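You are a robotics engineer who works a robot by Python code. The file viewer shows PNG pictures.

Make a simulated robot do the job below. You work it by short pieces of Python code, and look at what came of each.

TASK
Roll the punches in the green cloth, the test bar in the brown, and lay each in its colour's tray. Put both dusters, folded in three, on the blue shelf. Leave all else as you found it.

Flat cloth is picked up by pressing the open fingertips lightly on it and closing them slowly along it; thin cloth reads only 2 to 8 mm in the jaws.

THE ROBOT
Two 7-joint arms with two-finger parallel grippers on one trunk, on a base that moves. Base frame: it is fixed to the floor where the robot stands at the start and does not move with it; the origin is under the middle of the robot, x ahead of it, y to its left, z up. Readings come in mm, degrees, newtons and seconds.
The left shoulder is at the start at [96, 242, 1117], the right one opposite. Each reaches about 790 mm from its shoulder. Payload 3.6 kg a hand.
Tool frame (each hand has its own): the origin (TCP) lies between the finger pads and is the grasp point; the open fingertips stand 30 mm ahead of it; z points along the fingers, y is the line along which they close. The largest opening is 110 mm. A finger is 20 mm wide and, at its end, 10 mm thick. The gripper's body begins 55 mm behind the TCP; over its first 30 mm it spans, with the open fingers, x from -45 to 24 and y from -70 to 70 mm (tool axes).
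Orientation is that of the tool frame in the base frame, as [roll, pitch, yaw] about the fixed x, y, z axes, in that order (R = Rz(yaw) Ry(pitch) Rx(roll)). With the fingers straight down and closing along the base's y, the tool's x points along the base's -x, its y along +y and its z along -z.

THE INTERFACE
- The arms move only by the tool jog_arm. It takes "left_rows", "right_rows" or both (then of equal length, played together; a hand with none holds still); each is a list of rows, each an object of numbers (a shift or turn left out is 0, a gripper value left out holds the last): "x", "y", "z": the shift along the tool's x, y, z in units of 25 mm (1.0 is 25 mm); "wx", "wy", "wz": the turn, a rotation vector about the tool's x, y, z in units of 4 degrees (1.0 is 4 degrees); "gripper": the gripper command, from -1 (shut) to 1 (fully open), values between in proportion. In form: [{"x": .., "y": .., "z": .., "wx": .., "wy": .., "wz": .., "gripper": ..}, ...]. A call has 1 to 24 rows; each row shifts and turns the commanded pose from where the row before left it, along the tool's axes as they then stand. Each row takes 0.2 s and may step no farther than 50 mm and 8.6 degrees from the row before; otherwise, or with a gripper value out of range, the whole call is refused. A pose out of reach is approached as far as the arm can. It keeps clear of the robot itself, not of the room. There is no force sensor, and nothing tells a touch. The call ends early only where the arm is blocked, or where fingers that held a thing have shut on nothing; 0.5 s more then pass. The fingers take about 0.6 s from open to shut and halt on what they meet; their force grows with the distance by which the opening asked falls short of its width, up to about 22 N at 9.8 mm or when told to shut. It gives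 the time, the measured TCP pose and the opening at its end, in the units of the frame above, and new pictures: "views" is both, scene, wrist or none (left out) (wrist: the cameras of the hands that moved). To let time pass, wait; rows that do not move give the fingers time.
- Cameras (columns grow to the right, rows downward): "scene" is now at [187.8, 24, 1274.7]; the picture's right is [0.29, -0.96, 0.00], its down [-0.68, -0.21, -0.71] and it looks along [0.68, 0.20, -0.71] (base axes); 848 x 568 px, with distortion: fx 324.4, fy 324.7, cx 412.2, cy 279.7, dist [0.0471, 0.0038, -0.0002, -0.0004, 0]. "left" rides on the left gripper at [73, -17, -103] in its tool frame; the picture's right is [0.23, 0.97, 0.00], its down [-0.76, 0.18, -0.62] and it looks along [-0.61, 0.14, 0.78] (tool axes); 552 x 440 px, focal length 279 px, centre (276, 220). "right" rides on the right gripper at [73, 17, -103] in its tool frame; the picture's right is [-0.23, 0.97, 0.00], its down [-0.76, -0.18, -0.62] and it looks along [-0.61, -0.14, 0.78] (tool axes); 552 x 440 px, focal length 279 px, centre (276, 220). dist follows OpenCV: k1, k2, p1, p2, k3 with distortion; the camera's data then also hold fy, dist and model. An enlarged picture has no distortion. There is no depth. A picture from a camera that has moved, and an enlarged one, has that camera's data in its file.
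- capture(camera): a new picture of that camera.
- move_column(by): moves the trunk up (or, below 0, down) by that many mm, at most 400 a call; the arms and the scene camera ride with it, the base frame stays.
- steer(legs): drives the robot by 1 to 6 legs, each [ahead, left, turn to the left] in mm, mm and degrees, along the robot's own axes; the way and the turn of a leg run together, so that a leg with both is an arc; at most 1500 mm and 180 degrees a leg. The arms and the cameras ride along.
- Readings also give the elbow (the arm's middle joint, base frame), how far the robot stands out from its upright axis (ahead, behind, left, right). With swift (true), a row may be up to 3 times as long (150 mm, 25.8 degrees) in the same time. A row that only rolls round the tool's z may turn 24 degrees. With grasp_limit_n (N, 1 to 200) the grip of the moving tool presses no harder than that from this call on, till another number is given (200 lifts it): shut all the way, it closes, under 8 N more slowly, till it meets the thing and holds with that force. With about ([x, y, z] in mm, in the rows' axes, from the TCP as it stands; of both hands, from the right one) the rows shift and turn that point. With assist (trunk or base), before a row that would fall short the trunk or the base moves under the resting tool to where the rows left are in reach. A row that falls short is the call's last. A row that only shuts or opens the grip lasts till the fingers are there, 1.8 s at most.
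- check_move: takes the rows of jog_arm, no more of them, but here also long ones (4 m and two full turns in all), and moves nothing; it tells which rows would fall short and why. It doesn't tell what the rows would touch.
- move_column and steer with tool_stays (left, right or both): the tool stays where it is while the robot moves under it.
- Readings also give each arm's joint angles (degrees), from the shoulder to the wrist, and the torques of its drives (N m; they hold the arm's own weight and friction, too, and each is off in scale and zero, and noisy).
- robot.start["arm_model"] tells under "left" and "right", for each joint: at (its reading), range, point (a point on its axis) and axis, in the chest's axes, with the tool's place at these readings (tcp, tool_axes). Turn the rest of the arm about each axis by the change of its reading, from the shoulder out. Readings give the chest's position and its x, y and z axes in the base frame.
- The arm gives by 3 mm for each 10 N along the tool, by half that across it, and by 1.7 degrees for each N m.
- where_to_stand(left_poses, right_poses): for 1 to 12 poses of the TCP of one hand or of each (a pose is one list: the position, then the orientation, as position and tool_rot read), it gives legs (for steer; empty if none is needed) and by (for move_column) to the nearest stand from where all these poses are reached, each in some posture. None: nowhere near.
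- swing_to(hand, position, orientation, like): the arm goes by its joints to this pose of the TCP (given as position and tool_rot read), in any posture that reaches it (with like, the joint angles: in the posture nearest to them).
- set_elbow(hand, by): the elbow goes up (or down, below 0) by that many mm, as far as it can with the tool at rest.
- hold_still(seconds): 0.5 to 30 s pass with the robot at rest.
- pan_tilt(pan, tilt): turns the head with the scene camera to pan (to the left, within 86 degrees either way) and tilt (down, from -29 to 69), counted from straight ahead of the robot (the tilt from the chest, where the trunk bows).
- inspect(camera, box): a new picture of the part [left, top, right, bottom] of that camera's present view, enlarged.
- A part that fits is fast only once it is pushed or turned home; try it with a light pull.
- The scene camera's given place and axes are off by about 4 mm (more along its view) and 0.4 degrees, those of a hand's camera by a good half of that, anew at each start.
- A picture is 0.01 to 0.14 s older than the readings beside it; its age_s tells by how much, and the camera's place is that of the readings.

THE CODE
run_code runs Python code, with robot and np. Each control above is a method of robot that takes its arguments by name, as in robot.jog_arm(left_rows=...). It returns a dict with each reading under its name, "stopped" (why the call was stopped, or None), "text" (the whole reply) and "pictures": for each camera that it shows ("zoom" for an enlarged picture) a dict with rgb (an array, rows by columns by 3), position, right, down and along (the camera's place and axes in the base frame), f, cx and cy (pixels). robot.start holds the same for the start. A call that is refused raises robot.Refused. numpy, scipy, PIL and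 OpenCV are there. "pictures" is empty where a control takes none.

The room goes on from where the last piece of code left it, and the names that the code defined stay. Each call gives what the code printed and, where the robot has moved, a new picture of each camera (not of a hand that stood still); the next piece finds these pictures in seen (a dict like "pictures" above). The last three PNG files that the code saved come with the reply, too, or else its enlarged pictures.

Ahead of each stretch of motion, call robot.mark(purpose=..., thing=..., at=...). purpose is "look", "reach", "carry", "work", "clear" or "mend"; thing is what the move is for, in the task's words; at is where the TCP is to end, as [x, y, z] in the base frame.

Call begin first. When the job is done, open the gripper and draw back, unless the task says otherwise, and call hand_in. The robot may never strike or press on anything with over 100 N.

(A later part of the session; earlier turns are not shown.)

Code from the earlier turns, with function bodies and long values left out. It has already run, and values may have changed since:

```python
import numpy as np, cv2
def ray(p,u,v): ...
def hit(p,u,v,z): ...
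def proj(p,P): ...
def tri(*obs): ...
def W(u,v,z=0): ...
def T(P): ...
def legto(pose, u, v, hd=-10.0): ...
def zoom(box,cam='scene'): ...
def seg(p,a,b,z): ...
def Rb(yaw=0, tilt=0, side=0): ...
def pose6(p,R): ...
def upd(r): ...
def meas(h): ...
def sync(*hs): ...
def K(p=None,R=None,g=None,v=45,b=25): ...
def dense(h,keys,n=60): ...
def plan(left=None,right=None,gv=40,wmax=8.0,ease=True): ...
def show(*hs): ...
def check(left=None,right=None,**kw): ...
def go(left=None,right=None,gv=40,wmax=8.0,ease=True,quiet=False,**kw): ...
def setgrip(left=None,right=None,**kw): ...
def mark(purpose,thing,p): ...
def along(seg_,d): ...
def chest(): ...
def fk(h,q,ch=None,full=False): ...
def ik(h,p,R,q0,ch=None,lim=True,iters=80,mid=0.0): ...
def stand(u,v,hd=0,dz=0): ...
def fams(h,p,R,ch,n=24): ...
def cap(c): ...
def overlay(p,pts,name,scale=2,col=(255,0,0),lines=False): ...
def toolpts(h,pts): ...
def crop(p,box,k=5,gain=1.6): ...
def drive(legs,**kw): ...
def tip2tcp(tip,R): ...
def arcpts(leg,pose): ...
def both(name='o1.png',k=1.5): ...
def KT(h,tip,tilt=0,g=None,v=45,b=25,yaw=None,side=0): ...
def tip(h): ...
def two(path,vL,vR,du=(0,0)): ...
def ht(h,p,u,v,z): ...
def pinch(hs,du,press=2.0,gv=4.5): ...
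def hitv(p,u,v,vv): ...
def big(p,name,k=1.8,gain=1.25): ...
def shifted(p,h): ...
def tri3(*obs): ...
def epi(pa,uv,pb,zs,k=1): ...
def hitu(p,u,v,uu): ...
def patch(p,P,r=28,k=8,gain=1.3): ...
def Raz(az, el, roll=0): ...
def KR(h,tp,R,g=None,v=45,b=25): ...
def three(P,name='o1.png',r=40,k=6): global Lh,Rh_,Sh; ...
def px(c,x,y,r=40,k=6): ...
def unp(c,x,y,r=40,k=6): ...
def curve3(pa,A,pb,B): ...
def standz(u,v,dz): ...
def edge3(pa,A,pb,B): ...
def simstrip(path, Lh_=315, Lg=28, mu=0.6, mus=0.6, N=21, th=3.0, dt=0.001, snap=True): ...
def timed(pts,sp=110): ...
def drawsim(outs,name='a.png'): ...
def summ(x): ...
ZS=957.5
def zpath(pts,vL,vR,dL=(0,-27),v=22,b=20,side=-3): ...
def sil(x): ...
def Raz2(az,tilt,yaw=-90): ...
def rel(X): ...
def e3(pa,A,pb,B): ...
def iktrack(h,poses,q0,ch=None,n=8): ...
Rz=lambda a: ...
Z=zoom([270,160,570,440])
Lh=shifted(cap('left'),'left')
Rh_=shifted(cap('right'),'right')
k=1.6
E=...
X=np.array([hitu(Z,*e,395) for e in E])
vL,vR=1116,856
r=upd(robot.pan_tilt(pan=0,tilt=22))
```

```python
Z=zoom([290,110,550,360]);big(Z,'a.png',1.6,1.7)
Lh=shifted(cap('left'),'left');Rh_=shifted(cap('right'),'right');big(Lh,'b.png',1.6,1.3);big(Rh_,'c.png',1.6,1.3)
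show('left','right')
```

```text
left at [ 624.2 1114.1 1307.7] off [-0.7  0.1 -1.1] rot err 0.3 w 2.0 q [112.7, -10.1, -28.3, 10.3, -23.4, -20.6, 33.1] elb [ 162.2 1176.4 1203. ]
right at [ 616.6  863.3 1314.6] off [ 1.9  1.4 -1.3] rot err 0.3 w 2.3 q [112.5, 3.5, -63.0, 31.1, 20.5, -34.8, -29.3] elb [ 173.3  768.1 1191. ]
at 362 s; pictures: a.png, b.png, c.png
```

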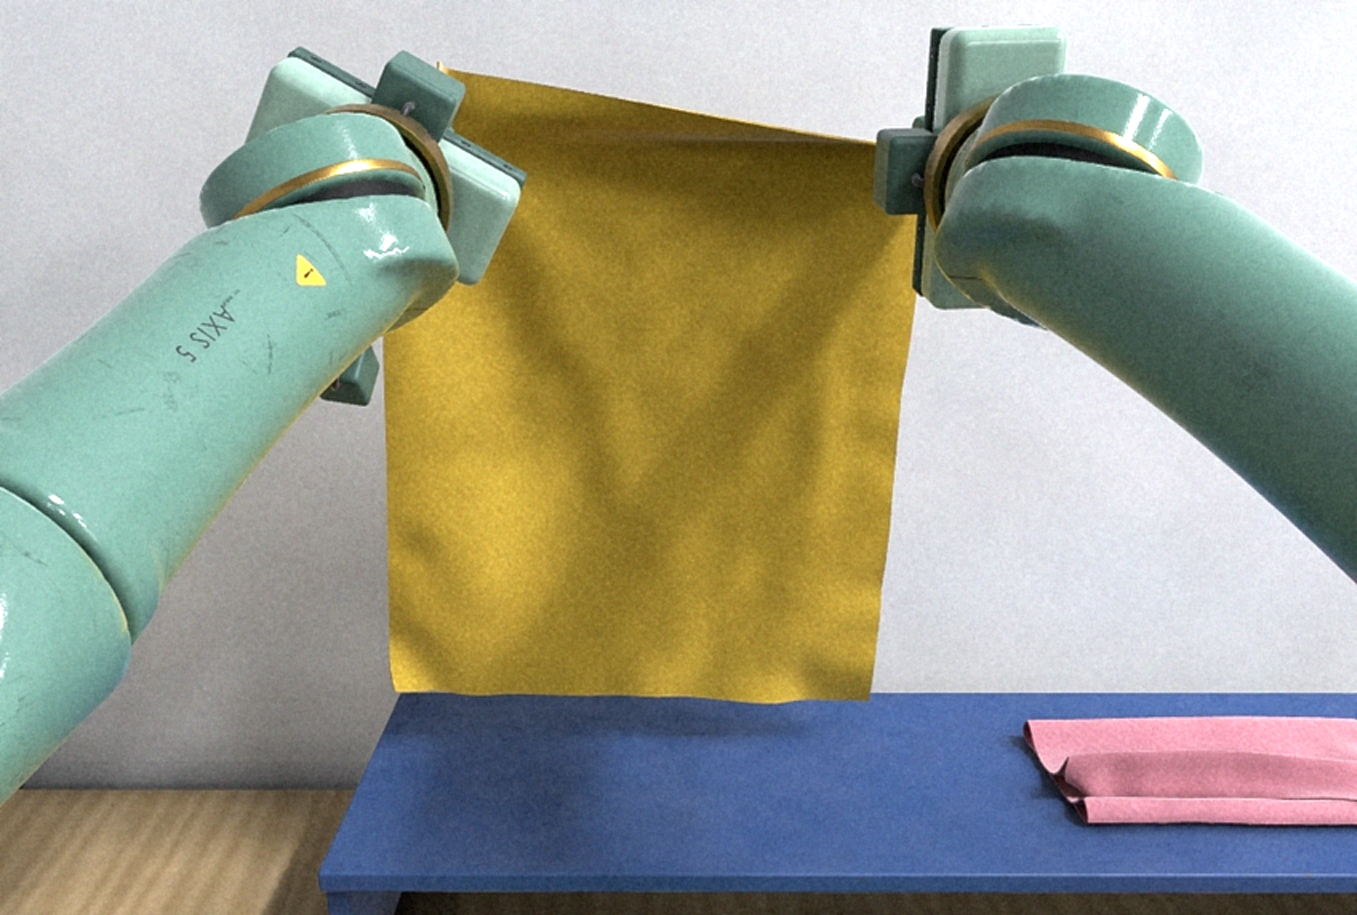

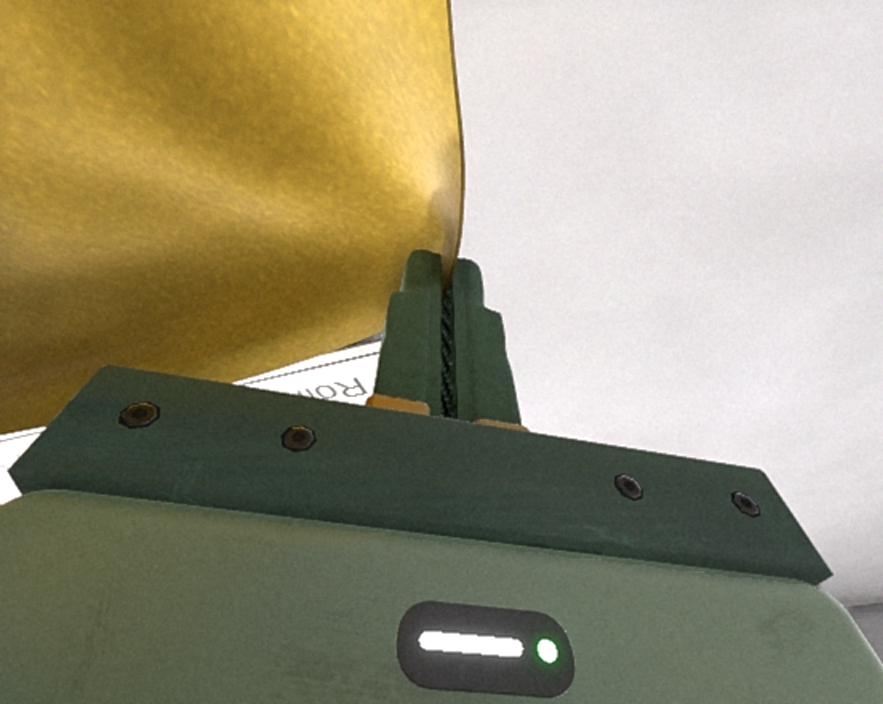

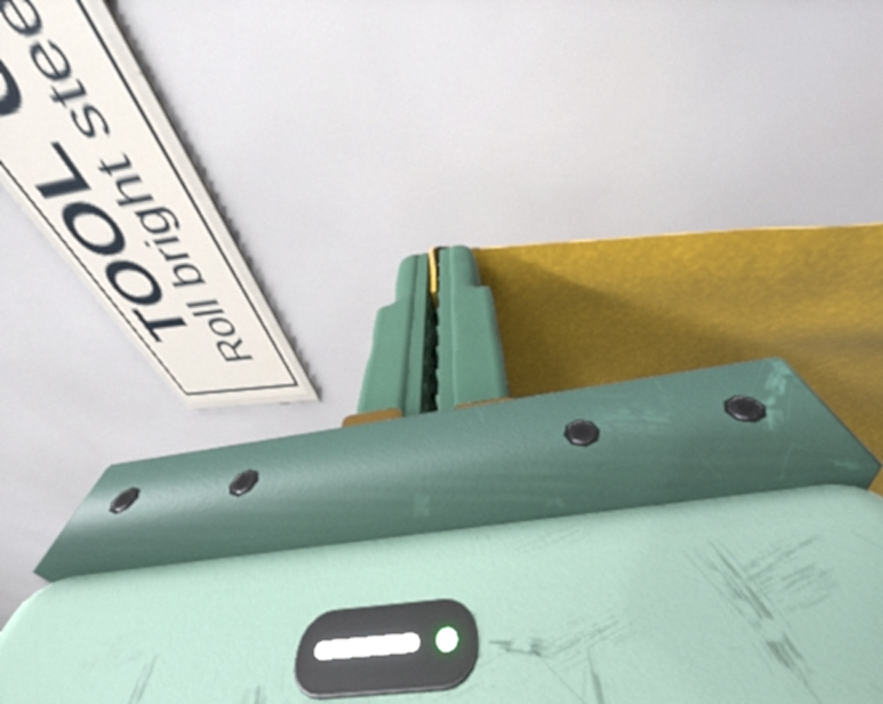

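```python
k=1.6
for uu in (625,640,655): print(uu,[hitu(Z,x/k,y/k,uu) for x,y in ((396,690),(600,695),(770,702),(869,698))])
print('top',[hitu(Z,x/k,y/k,650) for x,y in ((441,66),(650,108),(870,142))],tip('left'),tip('right'))
print('shelf',[T(hit(Z,x/k,y/k,957.5)) for x,y in ((320,874),(399,693),(700,875))])
e3(Rh_,np.array([(520,246),(650,235),(780,228),(880,224)])/k,Z,np.array([(920,150),(915,280),(900,400),(890,520),(880,620),(869,698)])/k)
e3(Lh,np.array([(464,170),(458,90),(450,3)])/k,Z,np.array([(392,150),(384,250),(384,340),(388,500)])/k)
base=[(650,340,100),(616,329,96),(592,319,93),(560,302,88),(525,273,82),(490,226,74),(490,226,74)]
rest=[(505,219,73),(560,205,73),(618,170,73),(645,132,73),(646,108,70),(626,88,64),(595,62,57),(564,26,52),(564,26,52)]
outs=[]
for Lg,N in ((13,20),(15,19),(18,20)):
    o=simstrip(timed(base+rest),Lh_=338,Lg=Lg,mu=.5,N=N);outs.append(('Lg%d'%Lg,o[6:]));print(Lg,summ(o[-1]))
drawsim(outs)
```

```text
625 [array([ 625. , 1155.7, 1004.3]), array([ 625. , 1033.5, 1001.1]), array([625. , 931.2, 996.5]), array([625. , 871.9, 999.2])]
640 [array([ 640. , 1159.3,  997.1]), array([ 640. , 1034.2,  993.8]), array([640. , 929.6, 989.1]), array([640. , 868.9, 991.9])]
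655 [array([ 655. , 1162.8,  990. ]), array([ 655. , 1034.9,  986.6]), array([655. , 927.9, 981.8]), array([655. , 865.8, 984.6])]
top [array([ 650. , 1110.4, 1345.6]), array([ 650. , 1003.5, 1325.8]), array([ 650. ,  888.5, 1309.4])] [ 649.3 1116.  1312.9] [ 636.9  857.6 1312.7]
shelf [array([ 501.7, 1174.6,  957.5]), array([ 718.2, 1175.8,  957.5]), array([501.1, 977.3, 957.5])]
[325.  153.8] [ 657.7  859.6 1285.7] [0.2 0.2] tool [-344.5  167.4  -62.8]
[406.2 146.9] [ 651.2  859.  1243.5] [0.1 0.1] tool [-336.4  167.8 -104.8]
[487.5 142.5] [ 647.9  861.1 1206.5] [0.1 0.1] tool [-331.6  165.6 -141.5]
[550. 140.] [ 645.3  862.8 1181.2] [0.1 0.1] tool [-328.   163.8 -166.7]
[290.  106.2] [ 581.3 1133.9 1244.1] [0. 0.] tool [-262.2 -105.9  -99.7]
[286.2  56.2] [ 584.  1135.1 1236.6] [0. 0.] tool [-264.6 -107.1 -107.3]
[281.2   1.9] [ 585.7 1136.  1229.5] [0. 0.] tool [-266.1 -108.2 -114.5]
13 end 640 near 522 far 638 tip 564 hmax 26
15 end 642 near 517 far 640 tip 564 hmax 26
18 end 644 near 526 far 640 tip 564 hmax 26
at 362 s; pictures: a.png
```

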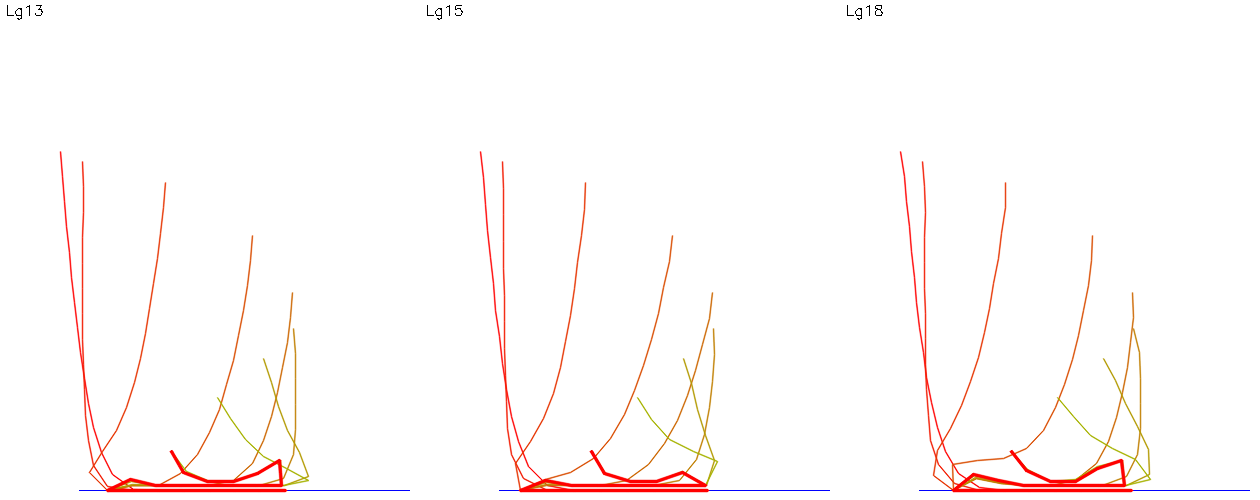

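```python
vL,vR=1107,851
def ypath(pts,v=18,b=8):
    L=[];Rr=[]
    for u,h,t,du,dh,RL in pts:
        L.append(KR('left',[u+du,vL,ZS+h+dh],RL,v=v,b=b));Rr.append(KT('right',[u,vR,ZS+h],t,v=v,b=b,side=-2))
    return L,Rr
for u0,du in ((650,8),(647,8),(644,8)):
    LR=ypath([(u0,334,100,du,-14,Rb(-28,102)),(615,321,95,8,-14,Rb(-28,98)),(591,311,92,8,-14,Rb(-28,95))],v=16)
    a=check(*LR)
    if 'every row' in a['text']:
        mark('work','yellow duster',[565,980,1262])
        go(*LR);break
Z=zoom([310,220,520,360]);big(Z,'a.png',1.4,1.6)
```

```text
8 rows: left hand would fall short: row 2 (row 2: the arm is stretched; short by 14.0 mm and 1.0 degrees; another posture of the arm reaches the last pose; with assist the robot looks for a place from which the rows are in reach)
7 rows: every row is in reach
7 rows
left at [ 573.9 1105.6 1250.4] off [ 0.3  0.6 -1.5] rot err 0.3 w 2.0 q [84.7, -9.3, -13.2, 61.5, -6.3, -50.0, 8.6] elb [ 169.5 1187.8 1058.2]
right at [ 573.2  857.2 1270.9] off [ 2.6  0.2 -1.6] rot err 0.4 w 2.3 q [103.3, 16.6, -61.2, 63.0, 24.8, -56.0, -20.4] elb [ 174.   696.1 1143.1]
at 364 s; pictures: scene, right, left, a.png
```

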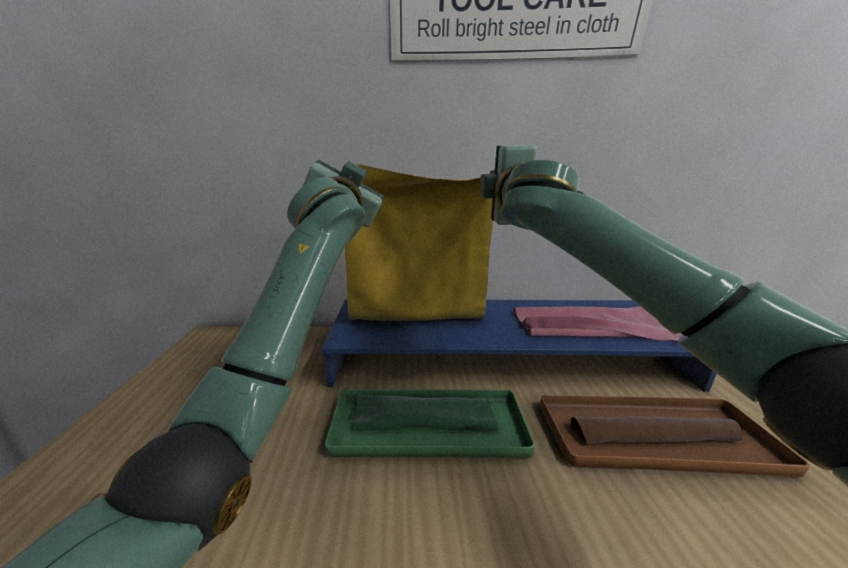

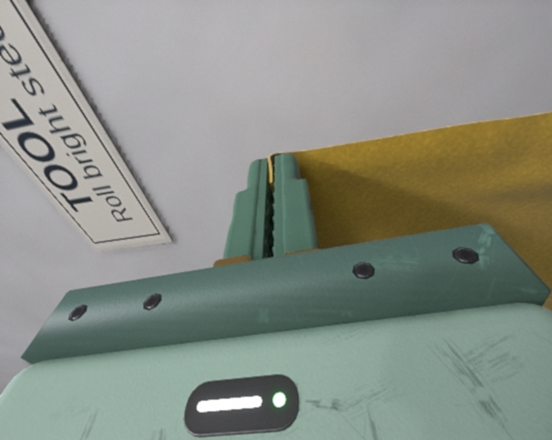

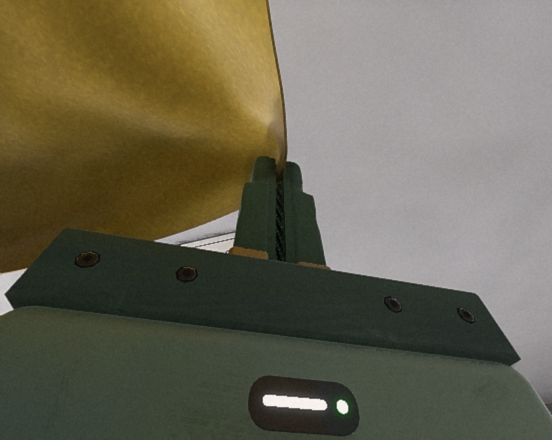

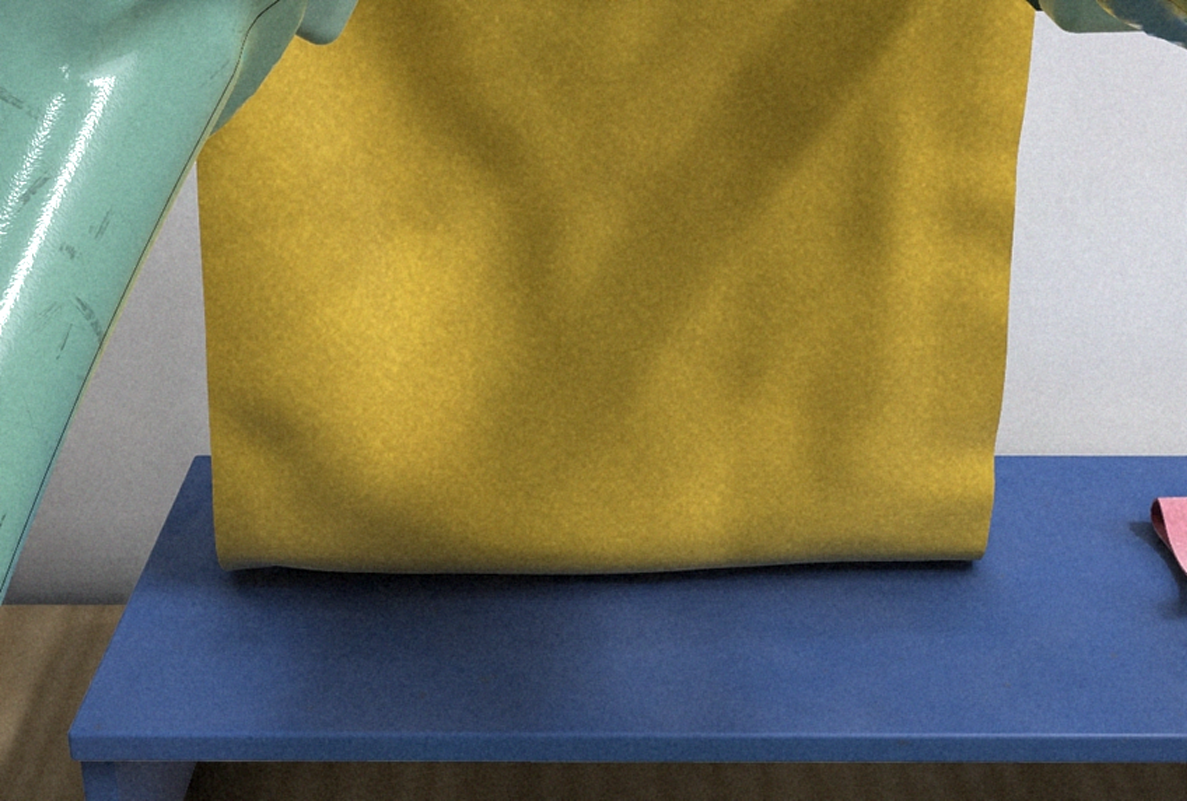

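```python
print([T(hit(Z,x/1.4,y/1.4,959)) for x,y in ((228,570),(560,574),(975,560),(600,735))])
LR=ypath([(562,292,88,8,-14,Rb(-32,90)),(528,263,82,8,-14,Rb(-38,84)),(496,221,74,8,-14,Rb(-45,78))],v=20,b=10)
a=check(*LR)
if 'every row' in a['text']:
    mark('work','yellow duster',[470,980,1178])
    go(*LR)
    Z=zoom([310,220,520,360]);big(Z,'a.png',1.4,1.6)
```

```text
[array([ 612.4, 1141.1,  959. ]), array([ 609.4, 1010.5,  959. ]), array([620.9, 845.7, 959. ]), array([499.6, 995.9, 959. ])]
8 rows: every row is in reach
8 rows
left at [ 479.6 1104.9 1170.4] off [ 0.5 -0.1 -0.3] rot err 0.3 w 2.0 q [68.6, -10.4, -14.8, 93.0, 10.8, -88.8, -4.6] elb [ 138.2 1180.1  976.9]
right at [ 479.   857.7 1190.2] off [ 2.4  0.4 -1.6] rot err 0.2 w 2.3 q [94.8, 25.9, -56.9, 93.2, 49.0, -92.0, -10.6] elb [ 159.1  646.6 1100.9]
at 367 s; pictures: scene, right, left, a.png
```

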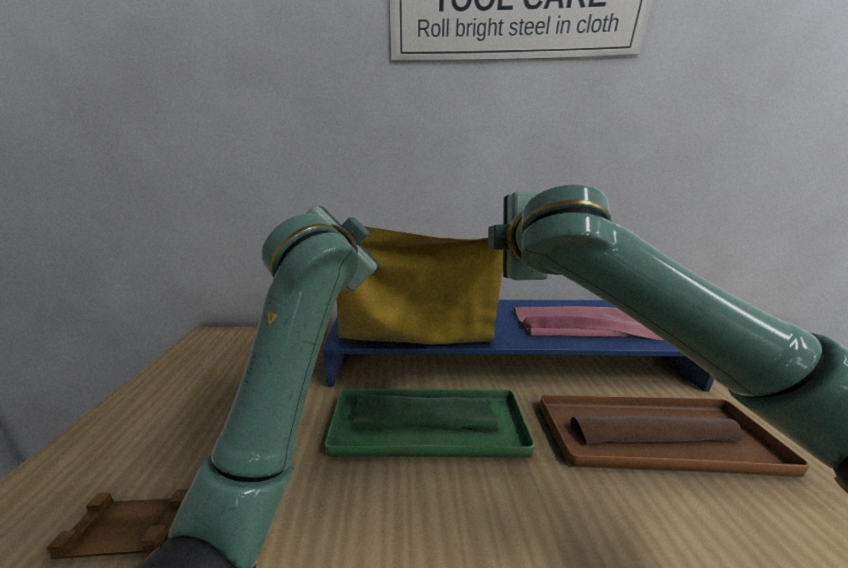

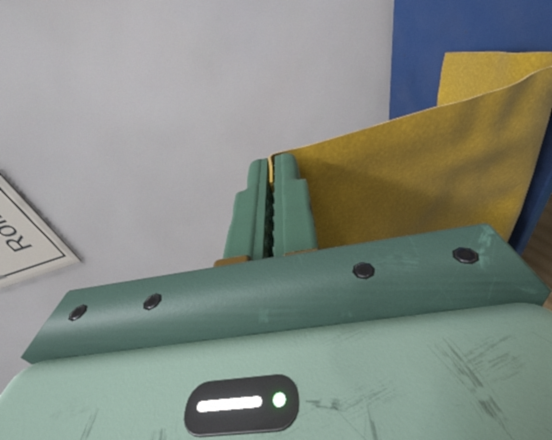

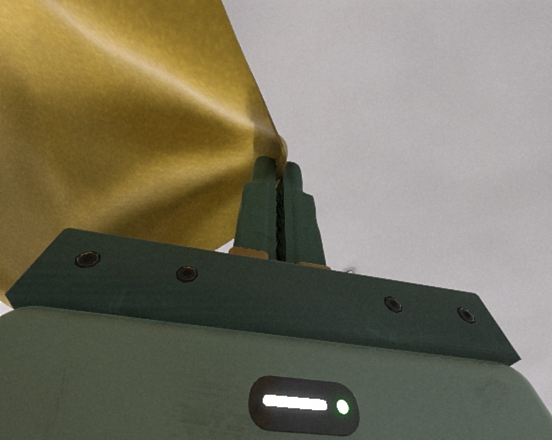

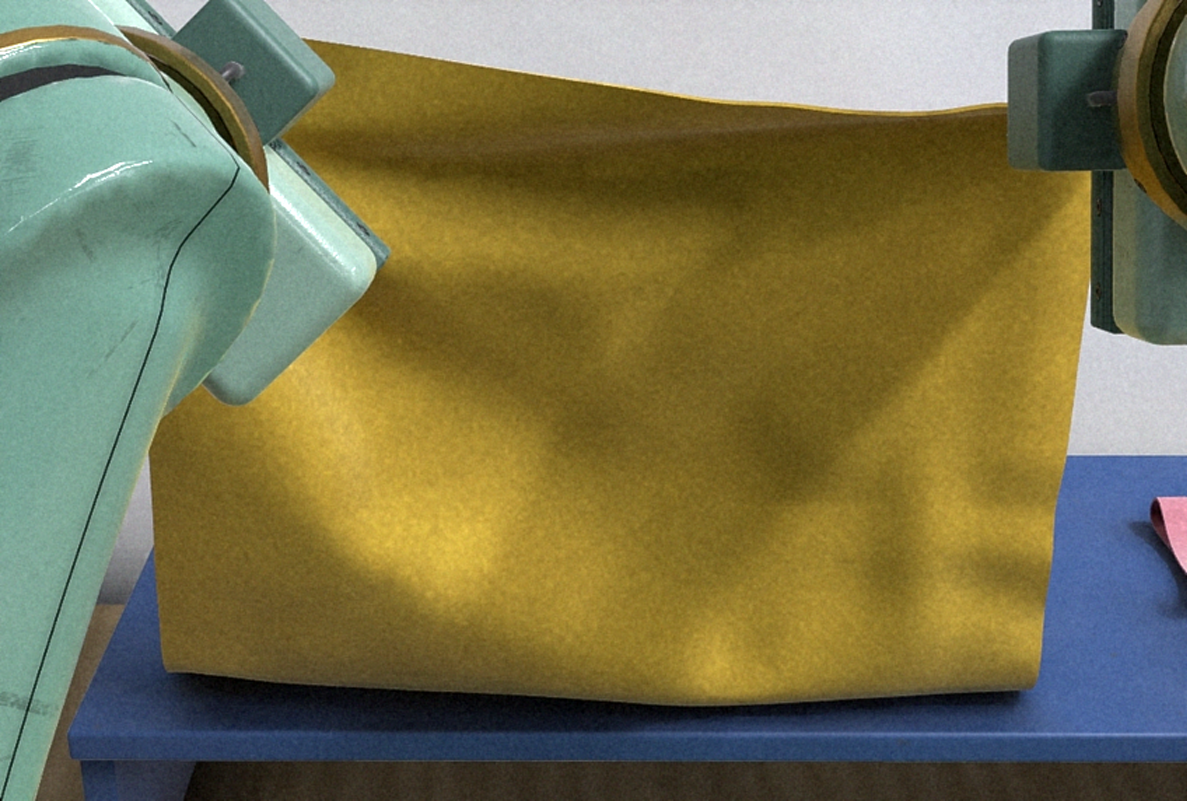

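```python
Rh_=shifted(cap('right'),'right')
print('R corner',T(hit(Rh_,444,52,960)),T(hit(Rh_,437,104,960)),'shelf back',T(hit(Rh_,392,50,957.5)),'front',T(hit(Rh_,535,225,957.5)))
print([T(hit(Z,x/1.4,y/1.4,962)) for x,y in ((168,672),(400,690),(700,705),(1035,688))],T(hit(Z,600/1.4,735/1.4,957.5)))
ZR=shifted(zoom([400,30,552,260],'right'),'right');big(ZR,'a.png',1.8,1.3)
```

```text
R corner [635.2 854.3 960. ] [635.  905.2 960. ] shelf back [725.9 858.4 957.5] front [501.  983.7 957.5]
[array([ 533.4, 1147.9,  962. ]), array([ 522. , 1064.9,  962. ]), array([512.8, 961.3, 962. ]), array([523.5, 844.2, 962. ])] [501.5 995.7 957.5]
at 368 s; pictures: a.png
```

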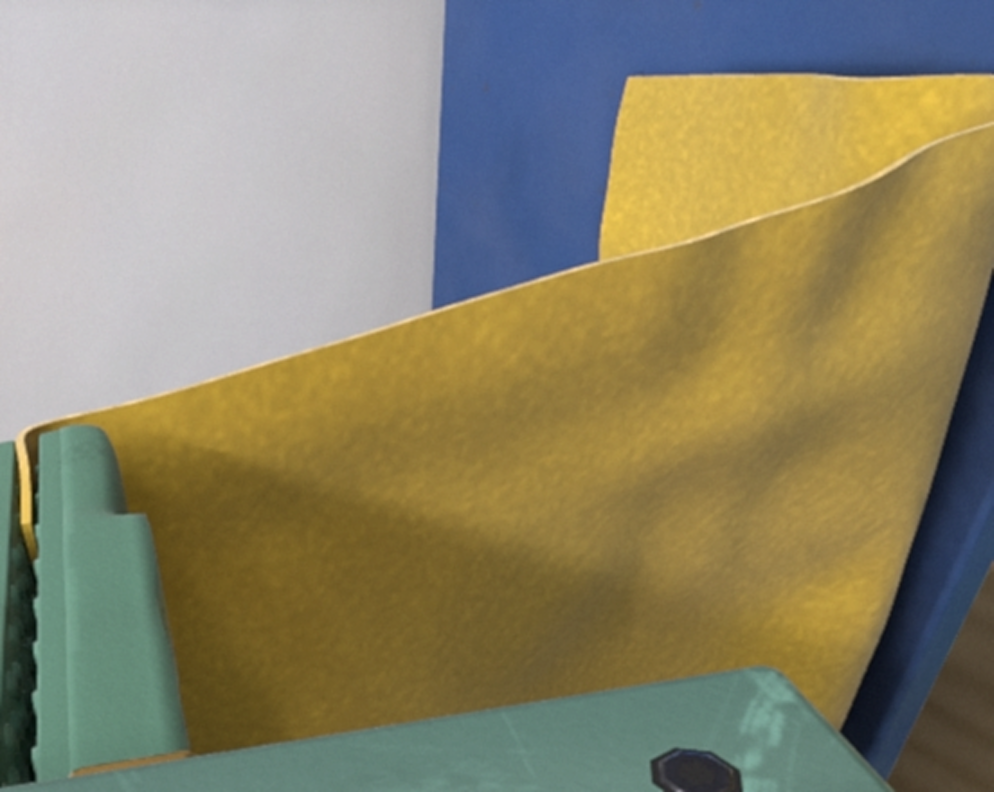

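```python
def hand_pts(h,tp_,R,g=2):
    import itertools
    G=lambda xs,ys,zs:np.array(list(itertools.product(xs,ys,zs)),float)
    body=G(np.linspace(-45,24,5),np.linspace(-70,70,11),[-85,-100,-115,-135])
    cy=-17 if h=='left' else 17
    camb=G([50,73,96],[cy-22,cy,cy+22],[-110,-133,-158])
    fing=G([-10,10],[-g/2-10,g/2+10],np.linspace(0,-80,9))
    return {k:np.array(tp_)+v@R.T for k,v in (('body',body),('cam',camb),('fing',fing))}
def clear(h,tp_,R,g=2):
    o={}
    for k,P in hand_pts(h,tp_,R,g).items():
        m=(P[:,0]>497)&(P[:,1]<1182);o[k]=int((P[m,2]-ZS).min()) if m.any() else None
        o[k+'_z']=int(P[:,2].min())
    return o
LR=ypath([(505,214,73,6,-14,Rb(-46,77)),(550,201,73,5,-14,Rb(-48,77)),(606,167,73,4,-14,Rb(-50,76)),(624,146,73,4,-14,Rb(-52,76))],v=20,b=10)
print(clear('left',[628,vL,ZS+132],Rb(-52,76)))
a=check(*LR)
if 'every row' in a['text']:
    mark('work','yellow duster',[597,980,1105])
    go(*LR)
    Z=zoom([310,250,520,370]);big(Z,'a.png',1.4,1.6)
```

```text
{'body': 84, 'body_z': 1042, 'cam': 71, 'cam_z': 1028, 'fing': 117, 'fing_z': 1075}
9 rows: every row is in reach
9 rows
left at [ 604.3 1105.5 1096.1] off [ 0.9  0.5 -0.7] rot err 0.3 w 2.0 q [81.4, -5.6, -22.3, 50.0, 4.0, -53.8, -8.9] elb [ 166.9 1202.4 1038. ]
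right at [ 607.3  858.5 1116.2] off [ 2.5  1.2 -1.1] rot err 0.4 w 2.3 q [96.3, 11.6, -62.9, 50.5, 35.2, -55.3, -28.0] elb [ 179.3  723.1 1103. ]
at 370 s; pictures: scene, right, left, a.png
```

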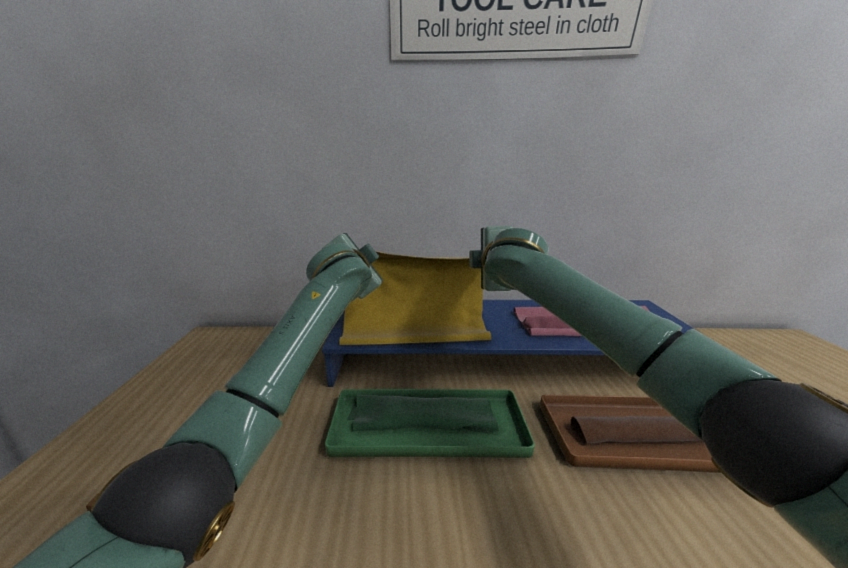

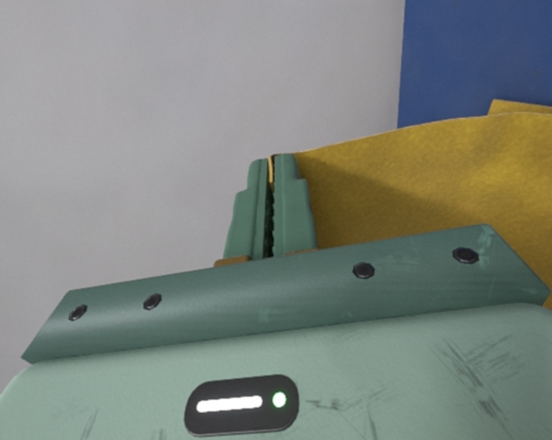

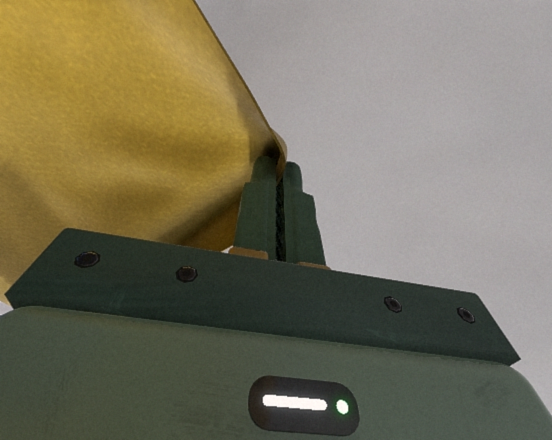

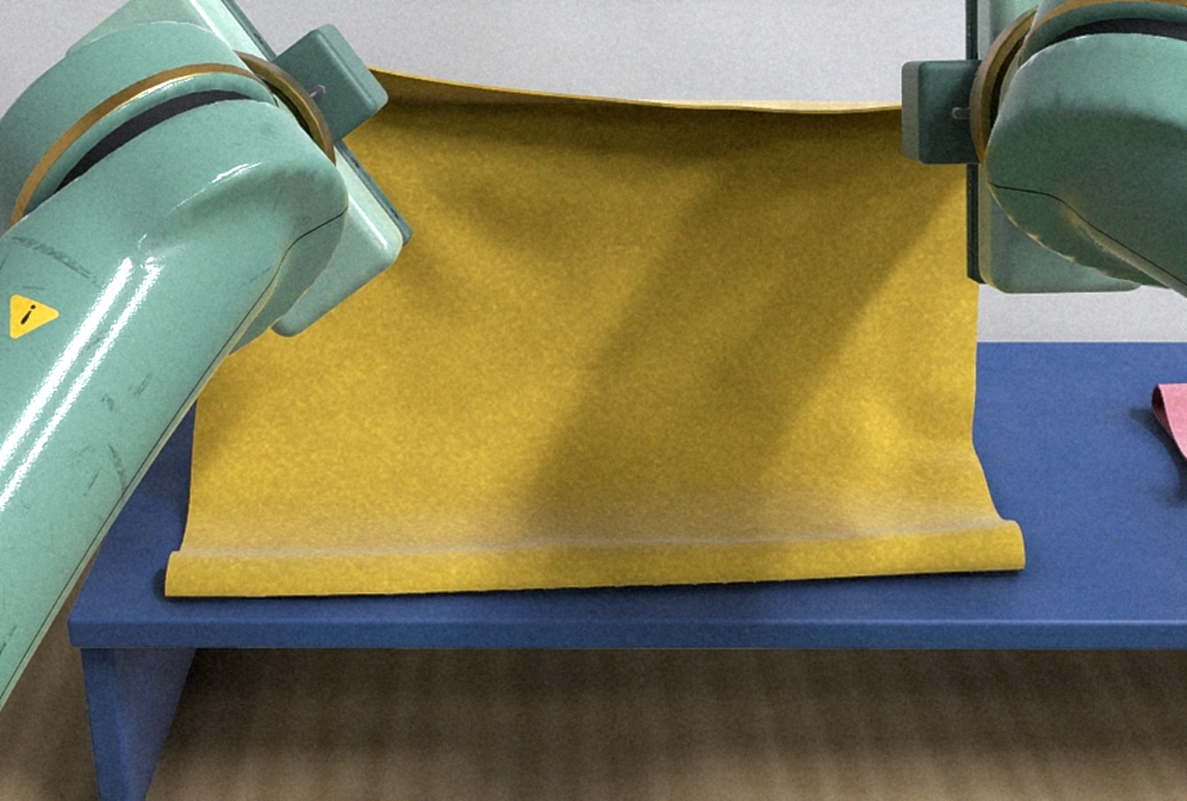

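```python
Rh_=shifted(cap('right'),'right')
print('crease',[T(hit(Z,x/1.4,y/1.4,961)) for x,y in ((166,595),(400,592),(700,584),(1024,567))],'front',T(hit(Z,600/1.4,622/1.4,957.5)),T(hit(Z,69/1.4,620/1.4,957.5)))
print('loop top',hitu(Z,400/1.4,552/1.4,520),'R corner',T(hit(Rh_,493,99,960)),T(hit(Rh_,402,50,957.5)))
p3=[(634,125,73,-4,-14,Rb(-54,76)),(635,104,70,-8,-14,Rz(-5)@Rb(-56,74)),(616,82,64,-8,-11,Rz(-18)@Rb(-60,72)),(586,58,57,-8,-4,Rz(-36)@Rb(-66,68)),(560,36,52,-8,2,Rz(-50)@Rb(-70,65))]
for u,h,t,du,dh,RL in p3: print(u,h,clear('left',[u+du,vL,ZS+h+dh],RL),clear('right',[u,vR,ZS+h],Rb(89,t)))
LR=ypath(p3,v=16,b=8)
a=check(*LR)
```

```text
crease [array([ 512.4, 1144.1,  961. ]), array([ 514.4, 1064.2,  961. ]), array([519.5, 960.9, 961. ]), array([530.4, 846.5, 961. ])] front [501.7 995.6 957.5] [ 502.6 1175.2  957.5]
loop top [ 520.  1064.2  973.4] R corner [631.9 853.6 960. ] [723.9 833.1 957.5]
634 125 {'body': 62, 'body_z': 1020, 'cam': 52, 'cam_z': 1009, 'fing': 96, 'fing_z': 1054} {'body': 82, 'body_z': 1040, 'cam': 118, 'cam_z': 1075, 'fing': 114, 'fing_z': 1071}
635 104 {'body': 44, 'body_z': 1002, 'cam': 37, 'cam_z': 995, 'fing': 75, 'fing_z': 1033} {'body': 66, 'body_z': 1024, 'cam': 103, 'cam_z': 1060, 'fing': 93, 'fing_z': 1051}
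616 82 {'body': 28, 'body_z': 985, 'cam': 49, 'cam_z': 984, 'fing': 57, 'fing_z': 1014} {'body': 55, 'body_z': 1013, 'cam': 93, 'cam_z': 1051, 'fing': 71, 'fing_z': 1029}
586 58 {'body': 41, 'body_z': 974, 'cam': None, 'cam_z': 983, 'fing': 40, 'fing_z': 998} {'body': 80, 'body_z': 1002, 'cam': None, 'cam_z': 1041, 'fing': 48, 'fing_z': 1006}
560 36 {'body': 59, 'body_z': 964, 'cam': None, 'cam_z': 979, 'fing': 25, 'fing_z': 983} {'body': 99, 'body_z': 990, 'cam': None, 'cam_z': 1029, 'fing': 27, 'fing_z': 984}
11 rows: every row is in reach
at 370 s; pictures: scene
```

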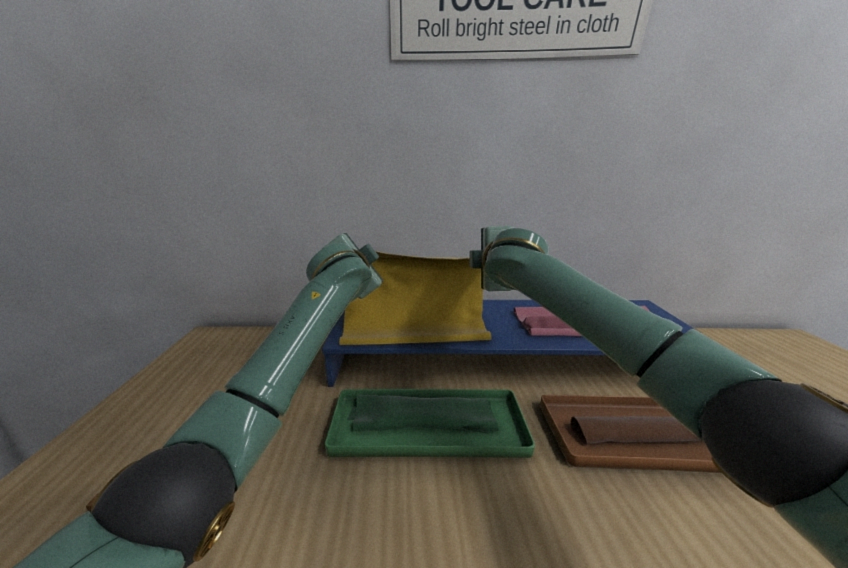

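```python
vL,vR=1117,860
p3=[(635,126,73,-8,-14,Rb(-54,76)),(637,105,70,-13,-14,Rz(-5)@Rb(-56,74)),(619,84,64,-12,-11,Rz(-18)@Rb(-60,72)),(590,60,57,-10,-3,Rz(-36)@Rb(-66,68)),(562,37,52,-8,2,Rz(-50)@Rb(-70,65))]
LR=ypath(p3,v=16,b=8)
a=check(*LR)
if 'every row' in a['text']:
    mark('work','yellow duster',[540,988,1010])
    go(*LR)
    Z=zoom([310,270,520,380]);big(Z,'a.png',1.4,1.6)
    ZR=shifted(zoom([190,80,380,250],'right'),'right');big(ZR,'c.png',1.6,1.1)
```

```text
11 rows: every row is in reach
11 rows
left at [ 542.  1136.4 1007.7] off [ 1.   0.6 -1.5] rot err 0.3 w 2.0 q [77.0, 15.6, -29.4, 52.5, 94.3, -67.2, -94.5] elb [ 154.1 1315.  1014.9]
right at [ 550.7  867.3 1016.7] off [ 2.8  0.7 -1.3] rot err 0.7 w 2.3 q [89.0, 15.1, -61.2, 63.0, 53.1, -78.7, -24.0] elb [ 171.2  704.7 1064.8]
at 373 s; pictures: scene, right, left, a.png, c.png
```

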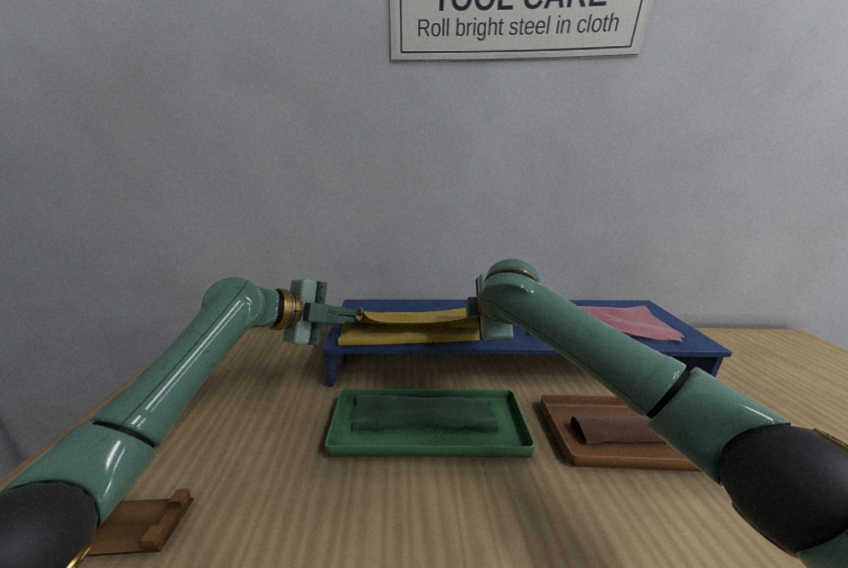

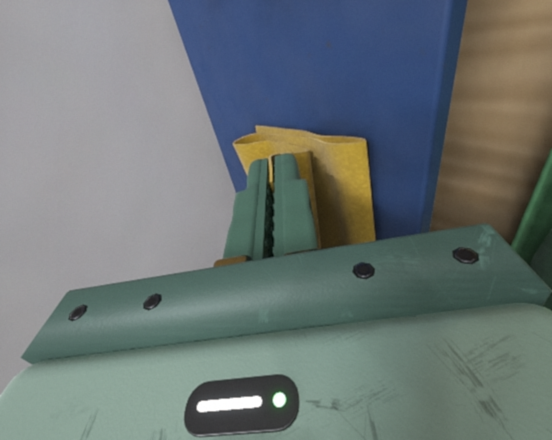

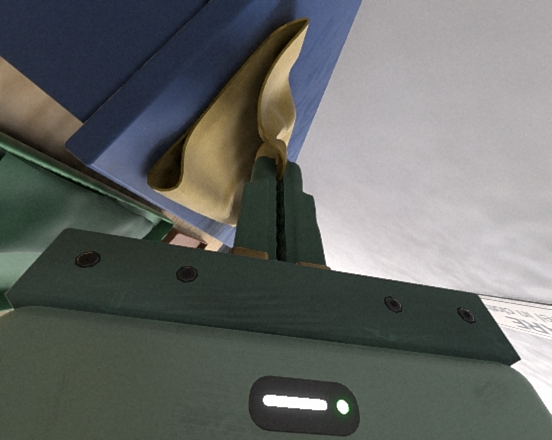

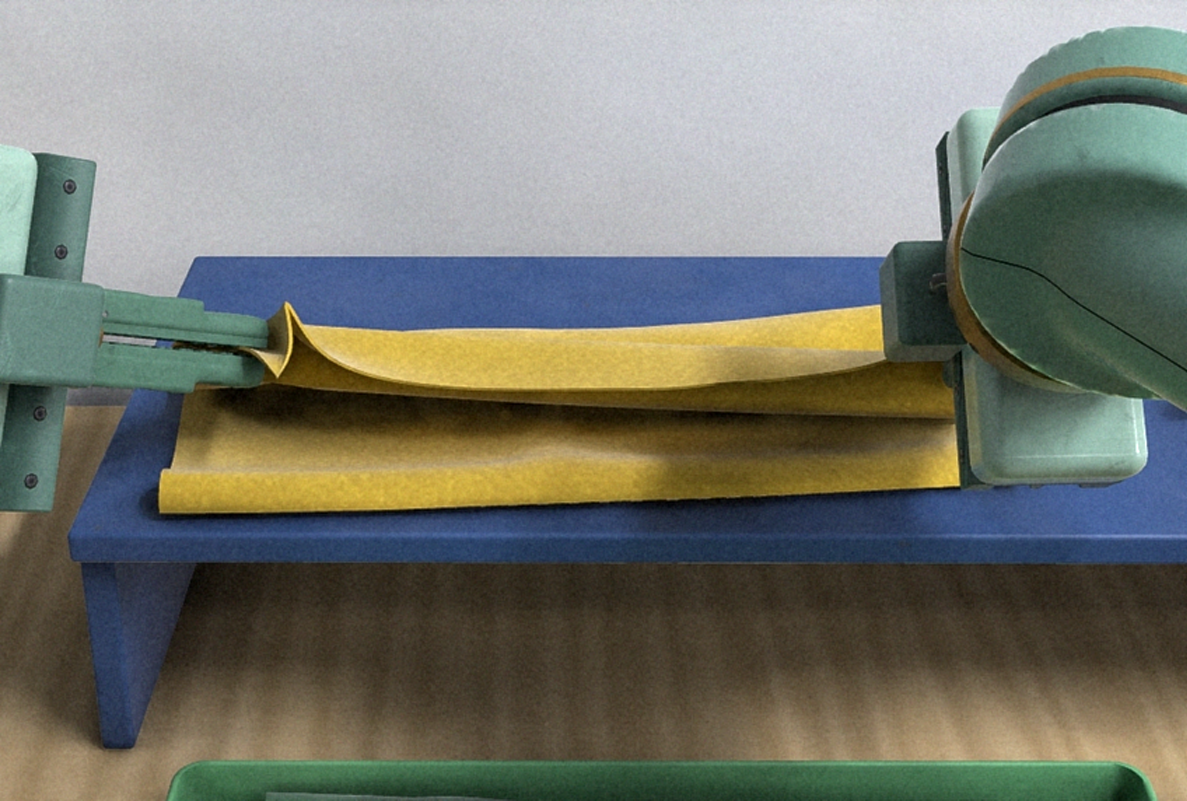

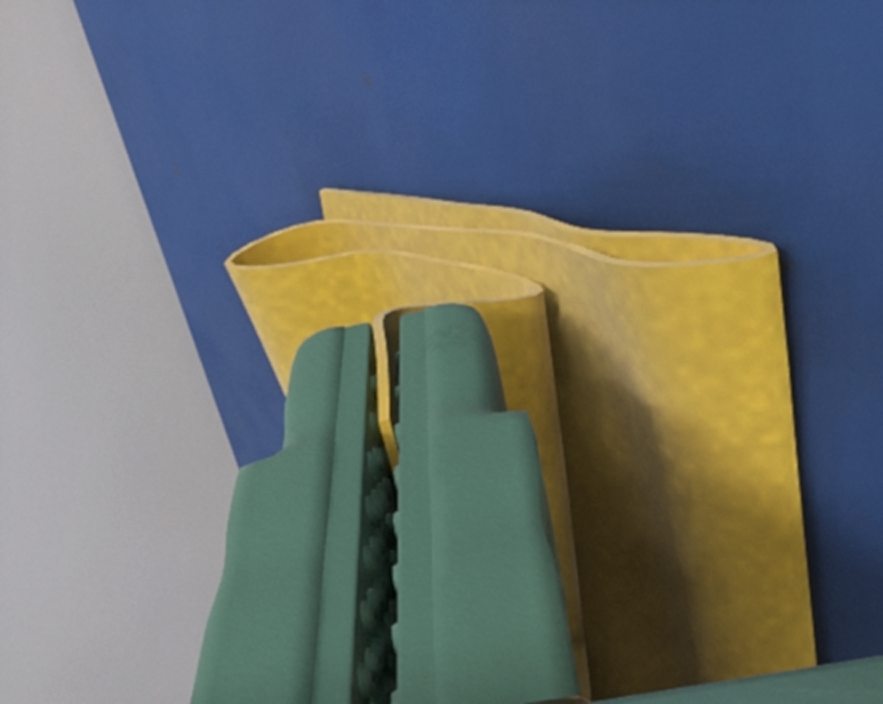

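```python
ZL=shifted(zoom([130,0,360,230],'left'),'left');big(ZL,'b.png',2,1.3)
Z2=zoom([325,295,405,352]);big(Z2,'a.png',1.4,1.6)
print('R far crease',[T(hit(ZR,226/1.6,264/1.6,z)) for z in (968,974)],'bottom corner',T(hit(ZR,321/1.6,189/1.6,960)),'near',T(hit(ZR,777/1.6,248/1.6,961)),'sag',hitv(ZR,543/1.6,291/1.6,853))
print('far line',[T(hit(Z,x/1.4,y/1.4,972)) for x,y in ((410,331),(600,328),(750,318),(878,305))])
print(tip('left'),tip('right'))
```

```text
R far crease [array([665.3, 873.8, 968. ]), array([651.5, 868.5, 974. ])] bottom corner [632.7 856.3 960. ] near [531.9 848.  961. ] sag [557.6 853.  974.4]
far line [array([ 621.6, 1069.8,  972. ]), array([624.2, 994.8, 972. ]), array([632.9, 934.6, 972. ]), array([644.4, 881.6, 972. ])]
[ 554.9 1117.6  995. ] [565.  860.9 993.4]
at 373 s; pictures: b.png, a.png
```

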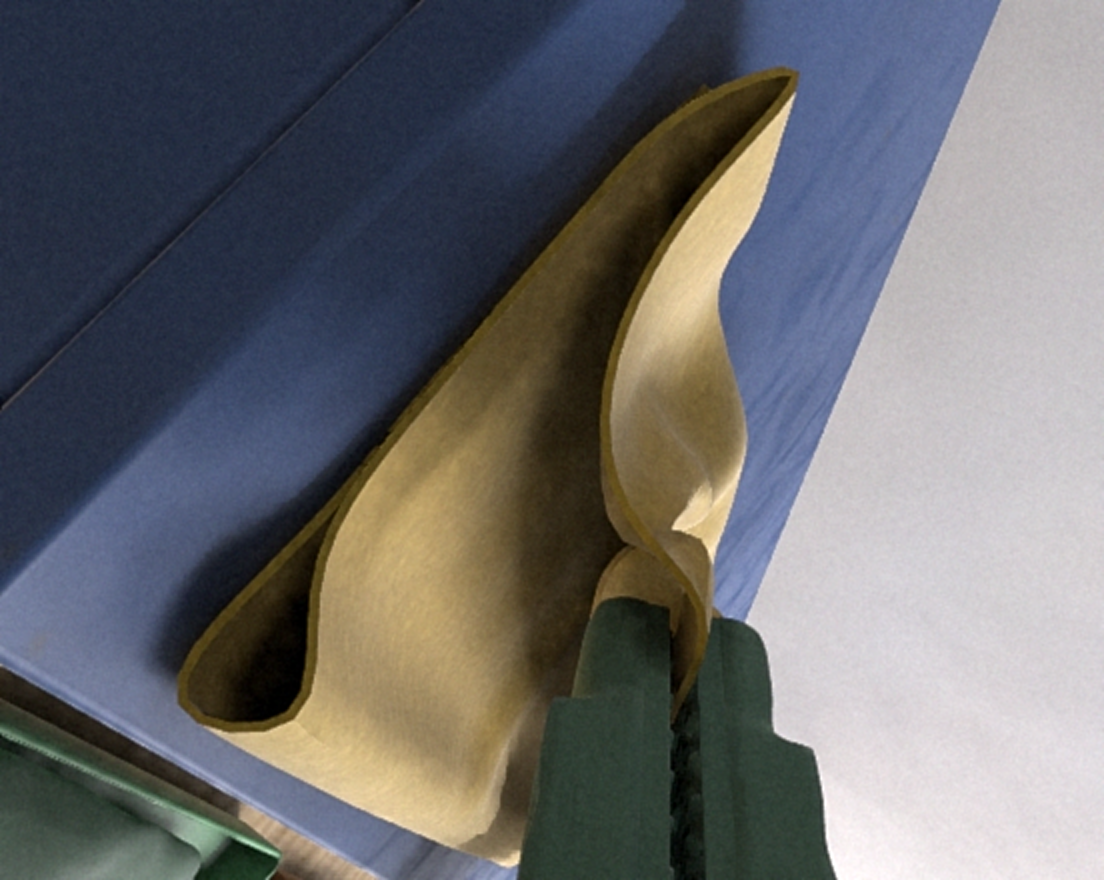

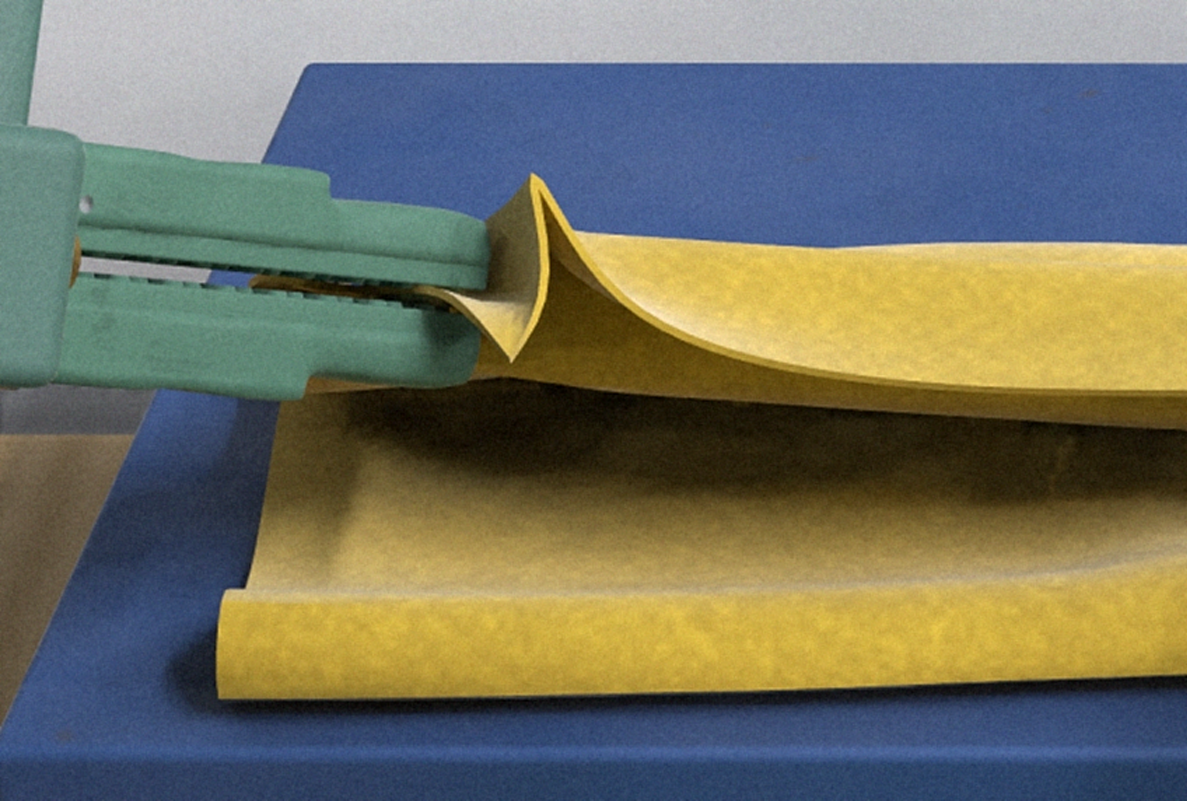

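```python
for az,tl in ((-72,60),(-68,60),(-64,60),(-60,60)):
    RL=Rz(az)@Rb(-84,tl)
    Lp=[KR('left',[538,1119,ZS+29],RL,v=10)];Rp=[KT('right',[544,859,ZS+27],54,v=10,side=-2)]
    print(az,clear('left',[538,1119,ZS+29],RL));a=check(Lp,Rp)
    if 'every row' in a['text']: break
if 'every row' in a['text']:
    mark('work','yellow duster',[526,990,1001])
    go(Lp,Rp,wmax=6)
    Z=zoom([310,270,520,380]);big(Z,'a.png',1.4,1.6)
    ZL=shifted(zoom([130,0,360,230],'left'),'left');big(ZL,'b.png',1.6,1.3)
    ZR=shifted(zoom([190,80,380,250],'right'),'right');big(ZR,'c.png',1.6,1.1)
```

```text
-72 {'body': 84, 'body_z': 966, 'cam': None, 'cam_z': 999, 'fing': 18, 'fing_z': 976}
5 rows: left hand would fall short: row 4, 5 (row 4: the arm is stretched; short by 1.0 mm and 4.0 degrees; the last pose is in reach with the trunk moved by -50.0 mm; with assist the robot looks for a place from which the rows are in reach)
-68 {'body': 84, 'body_z': 966, 'cam': None, 'cam_z': 999, 'fing': 18, 'fing_z': 976}
5 rows: every row is in reach
6 rows
left at [ 532.7 1141.  1000.5] off [-0.1 -0.1 -1. ] rot err 1.3 w 2.0 q [96.6, 5.8, -22.1, 6.5, 106.8, -87.3, -137.5] elb [ 179.9 1264.8 1119.1]
right at [ 532.7  866.9 1005.5] off [ 3.4  1.3 -1.6] rot err 0.4 w 2.3 q [85.8, 18.4, -61.5, 71.3, 50.8, -80.9, -19.2] elb [ 164.3  687.2 1049.1]
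at 375 s; pictures: scene, right, left, a.png, b.png, c.png
```

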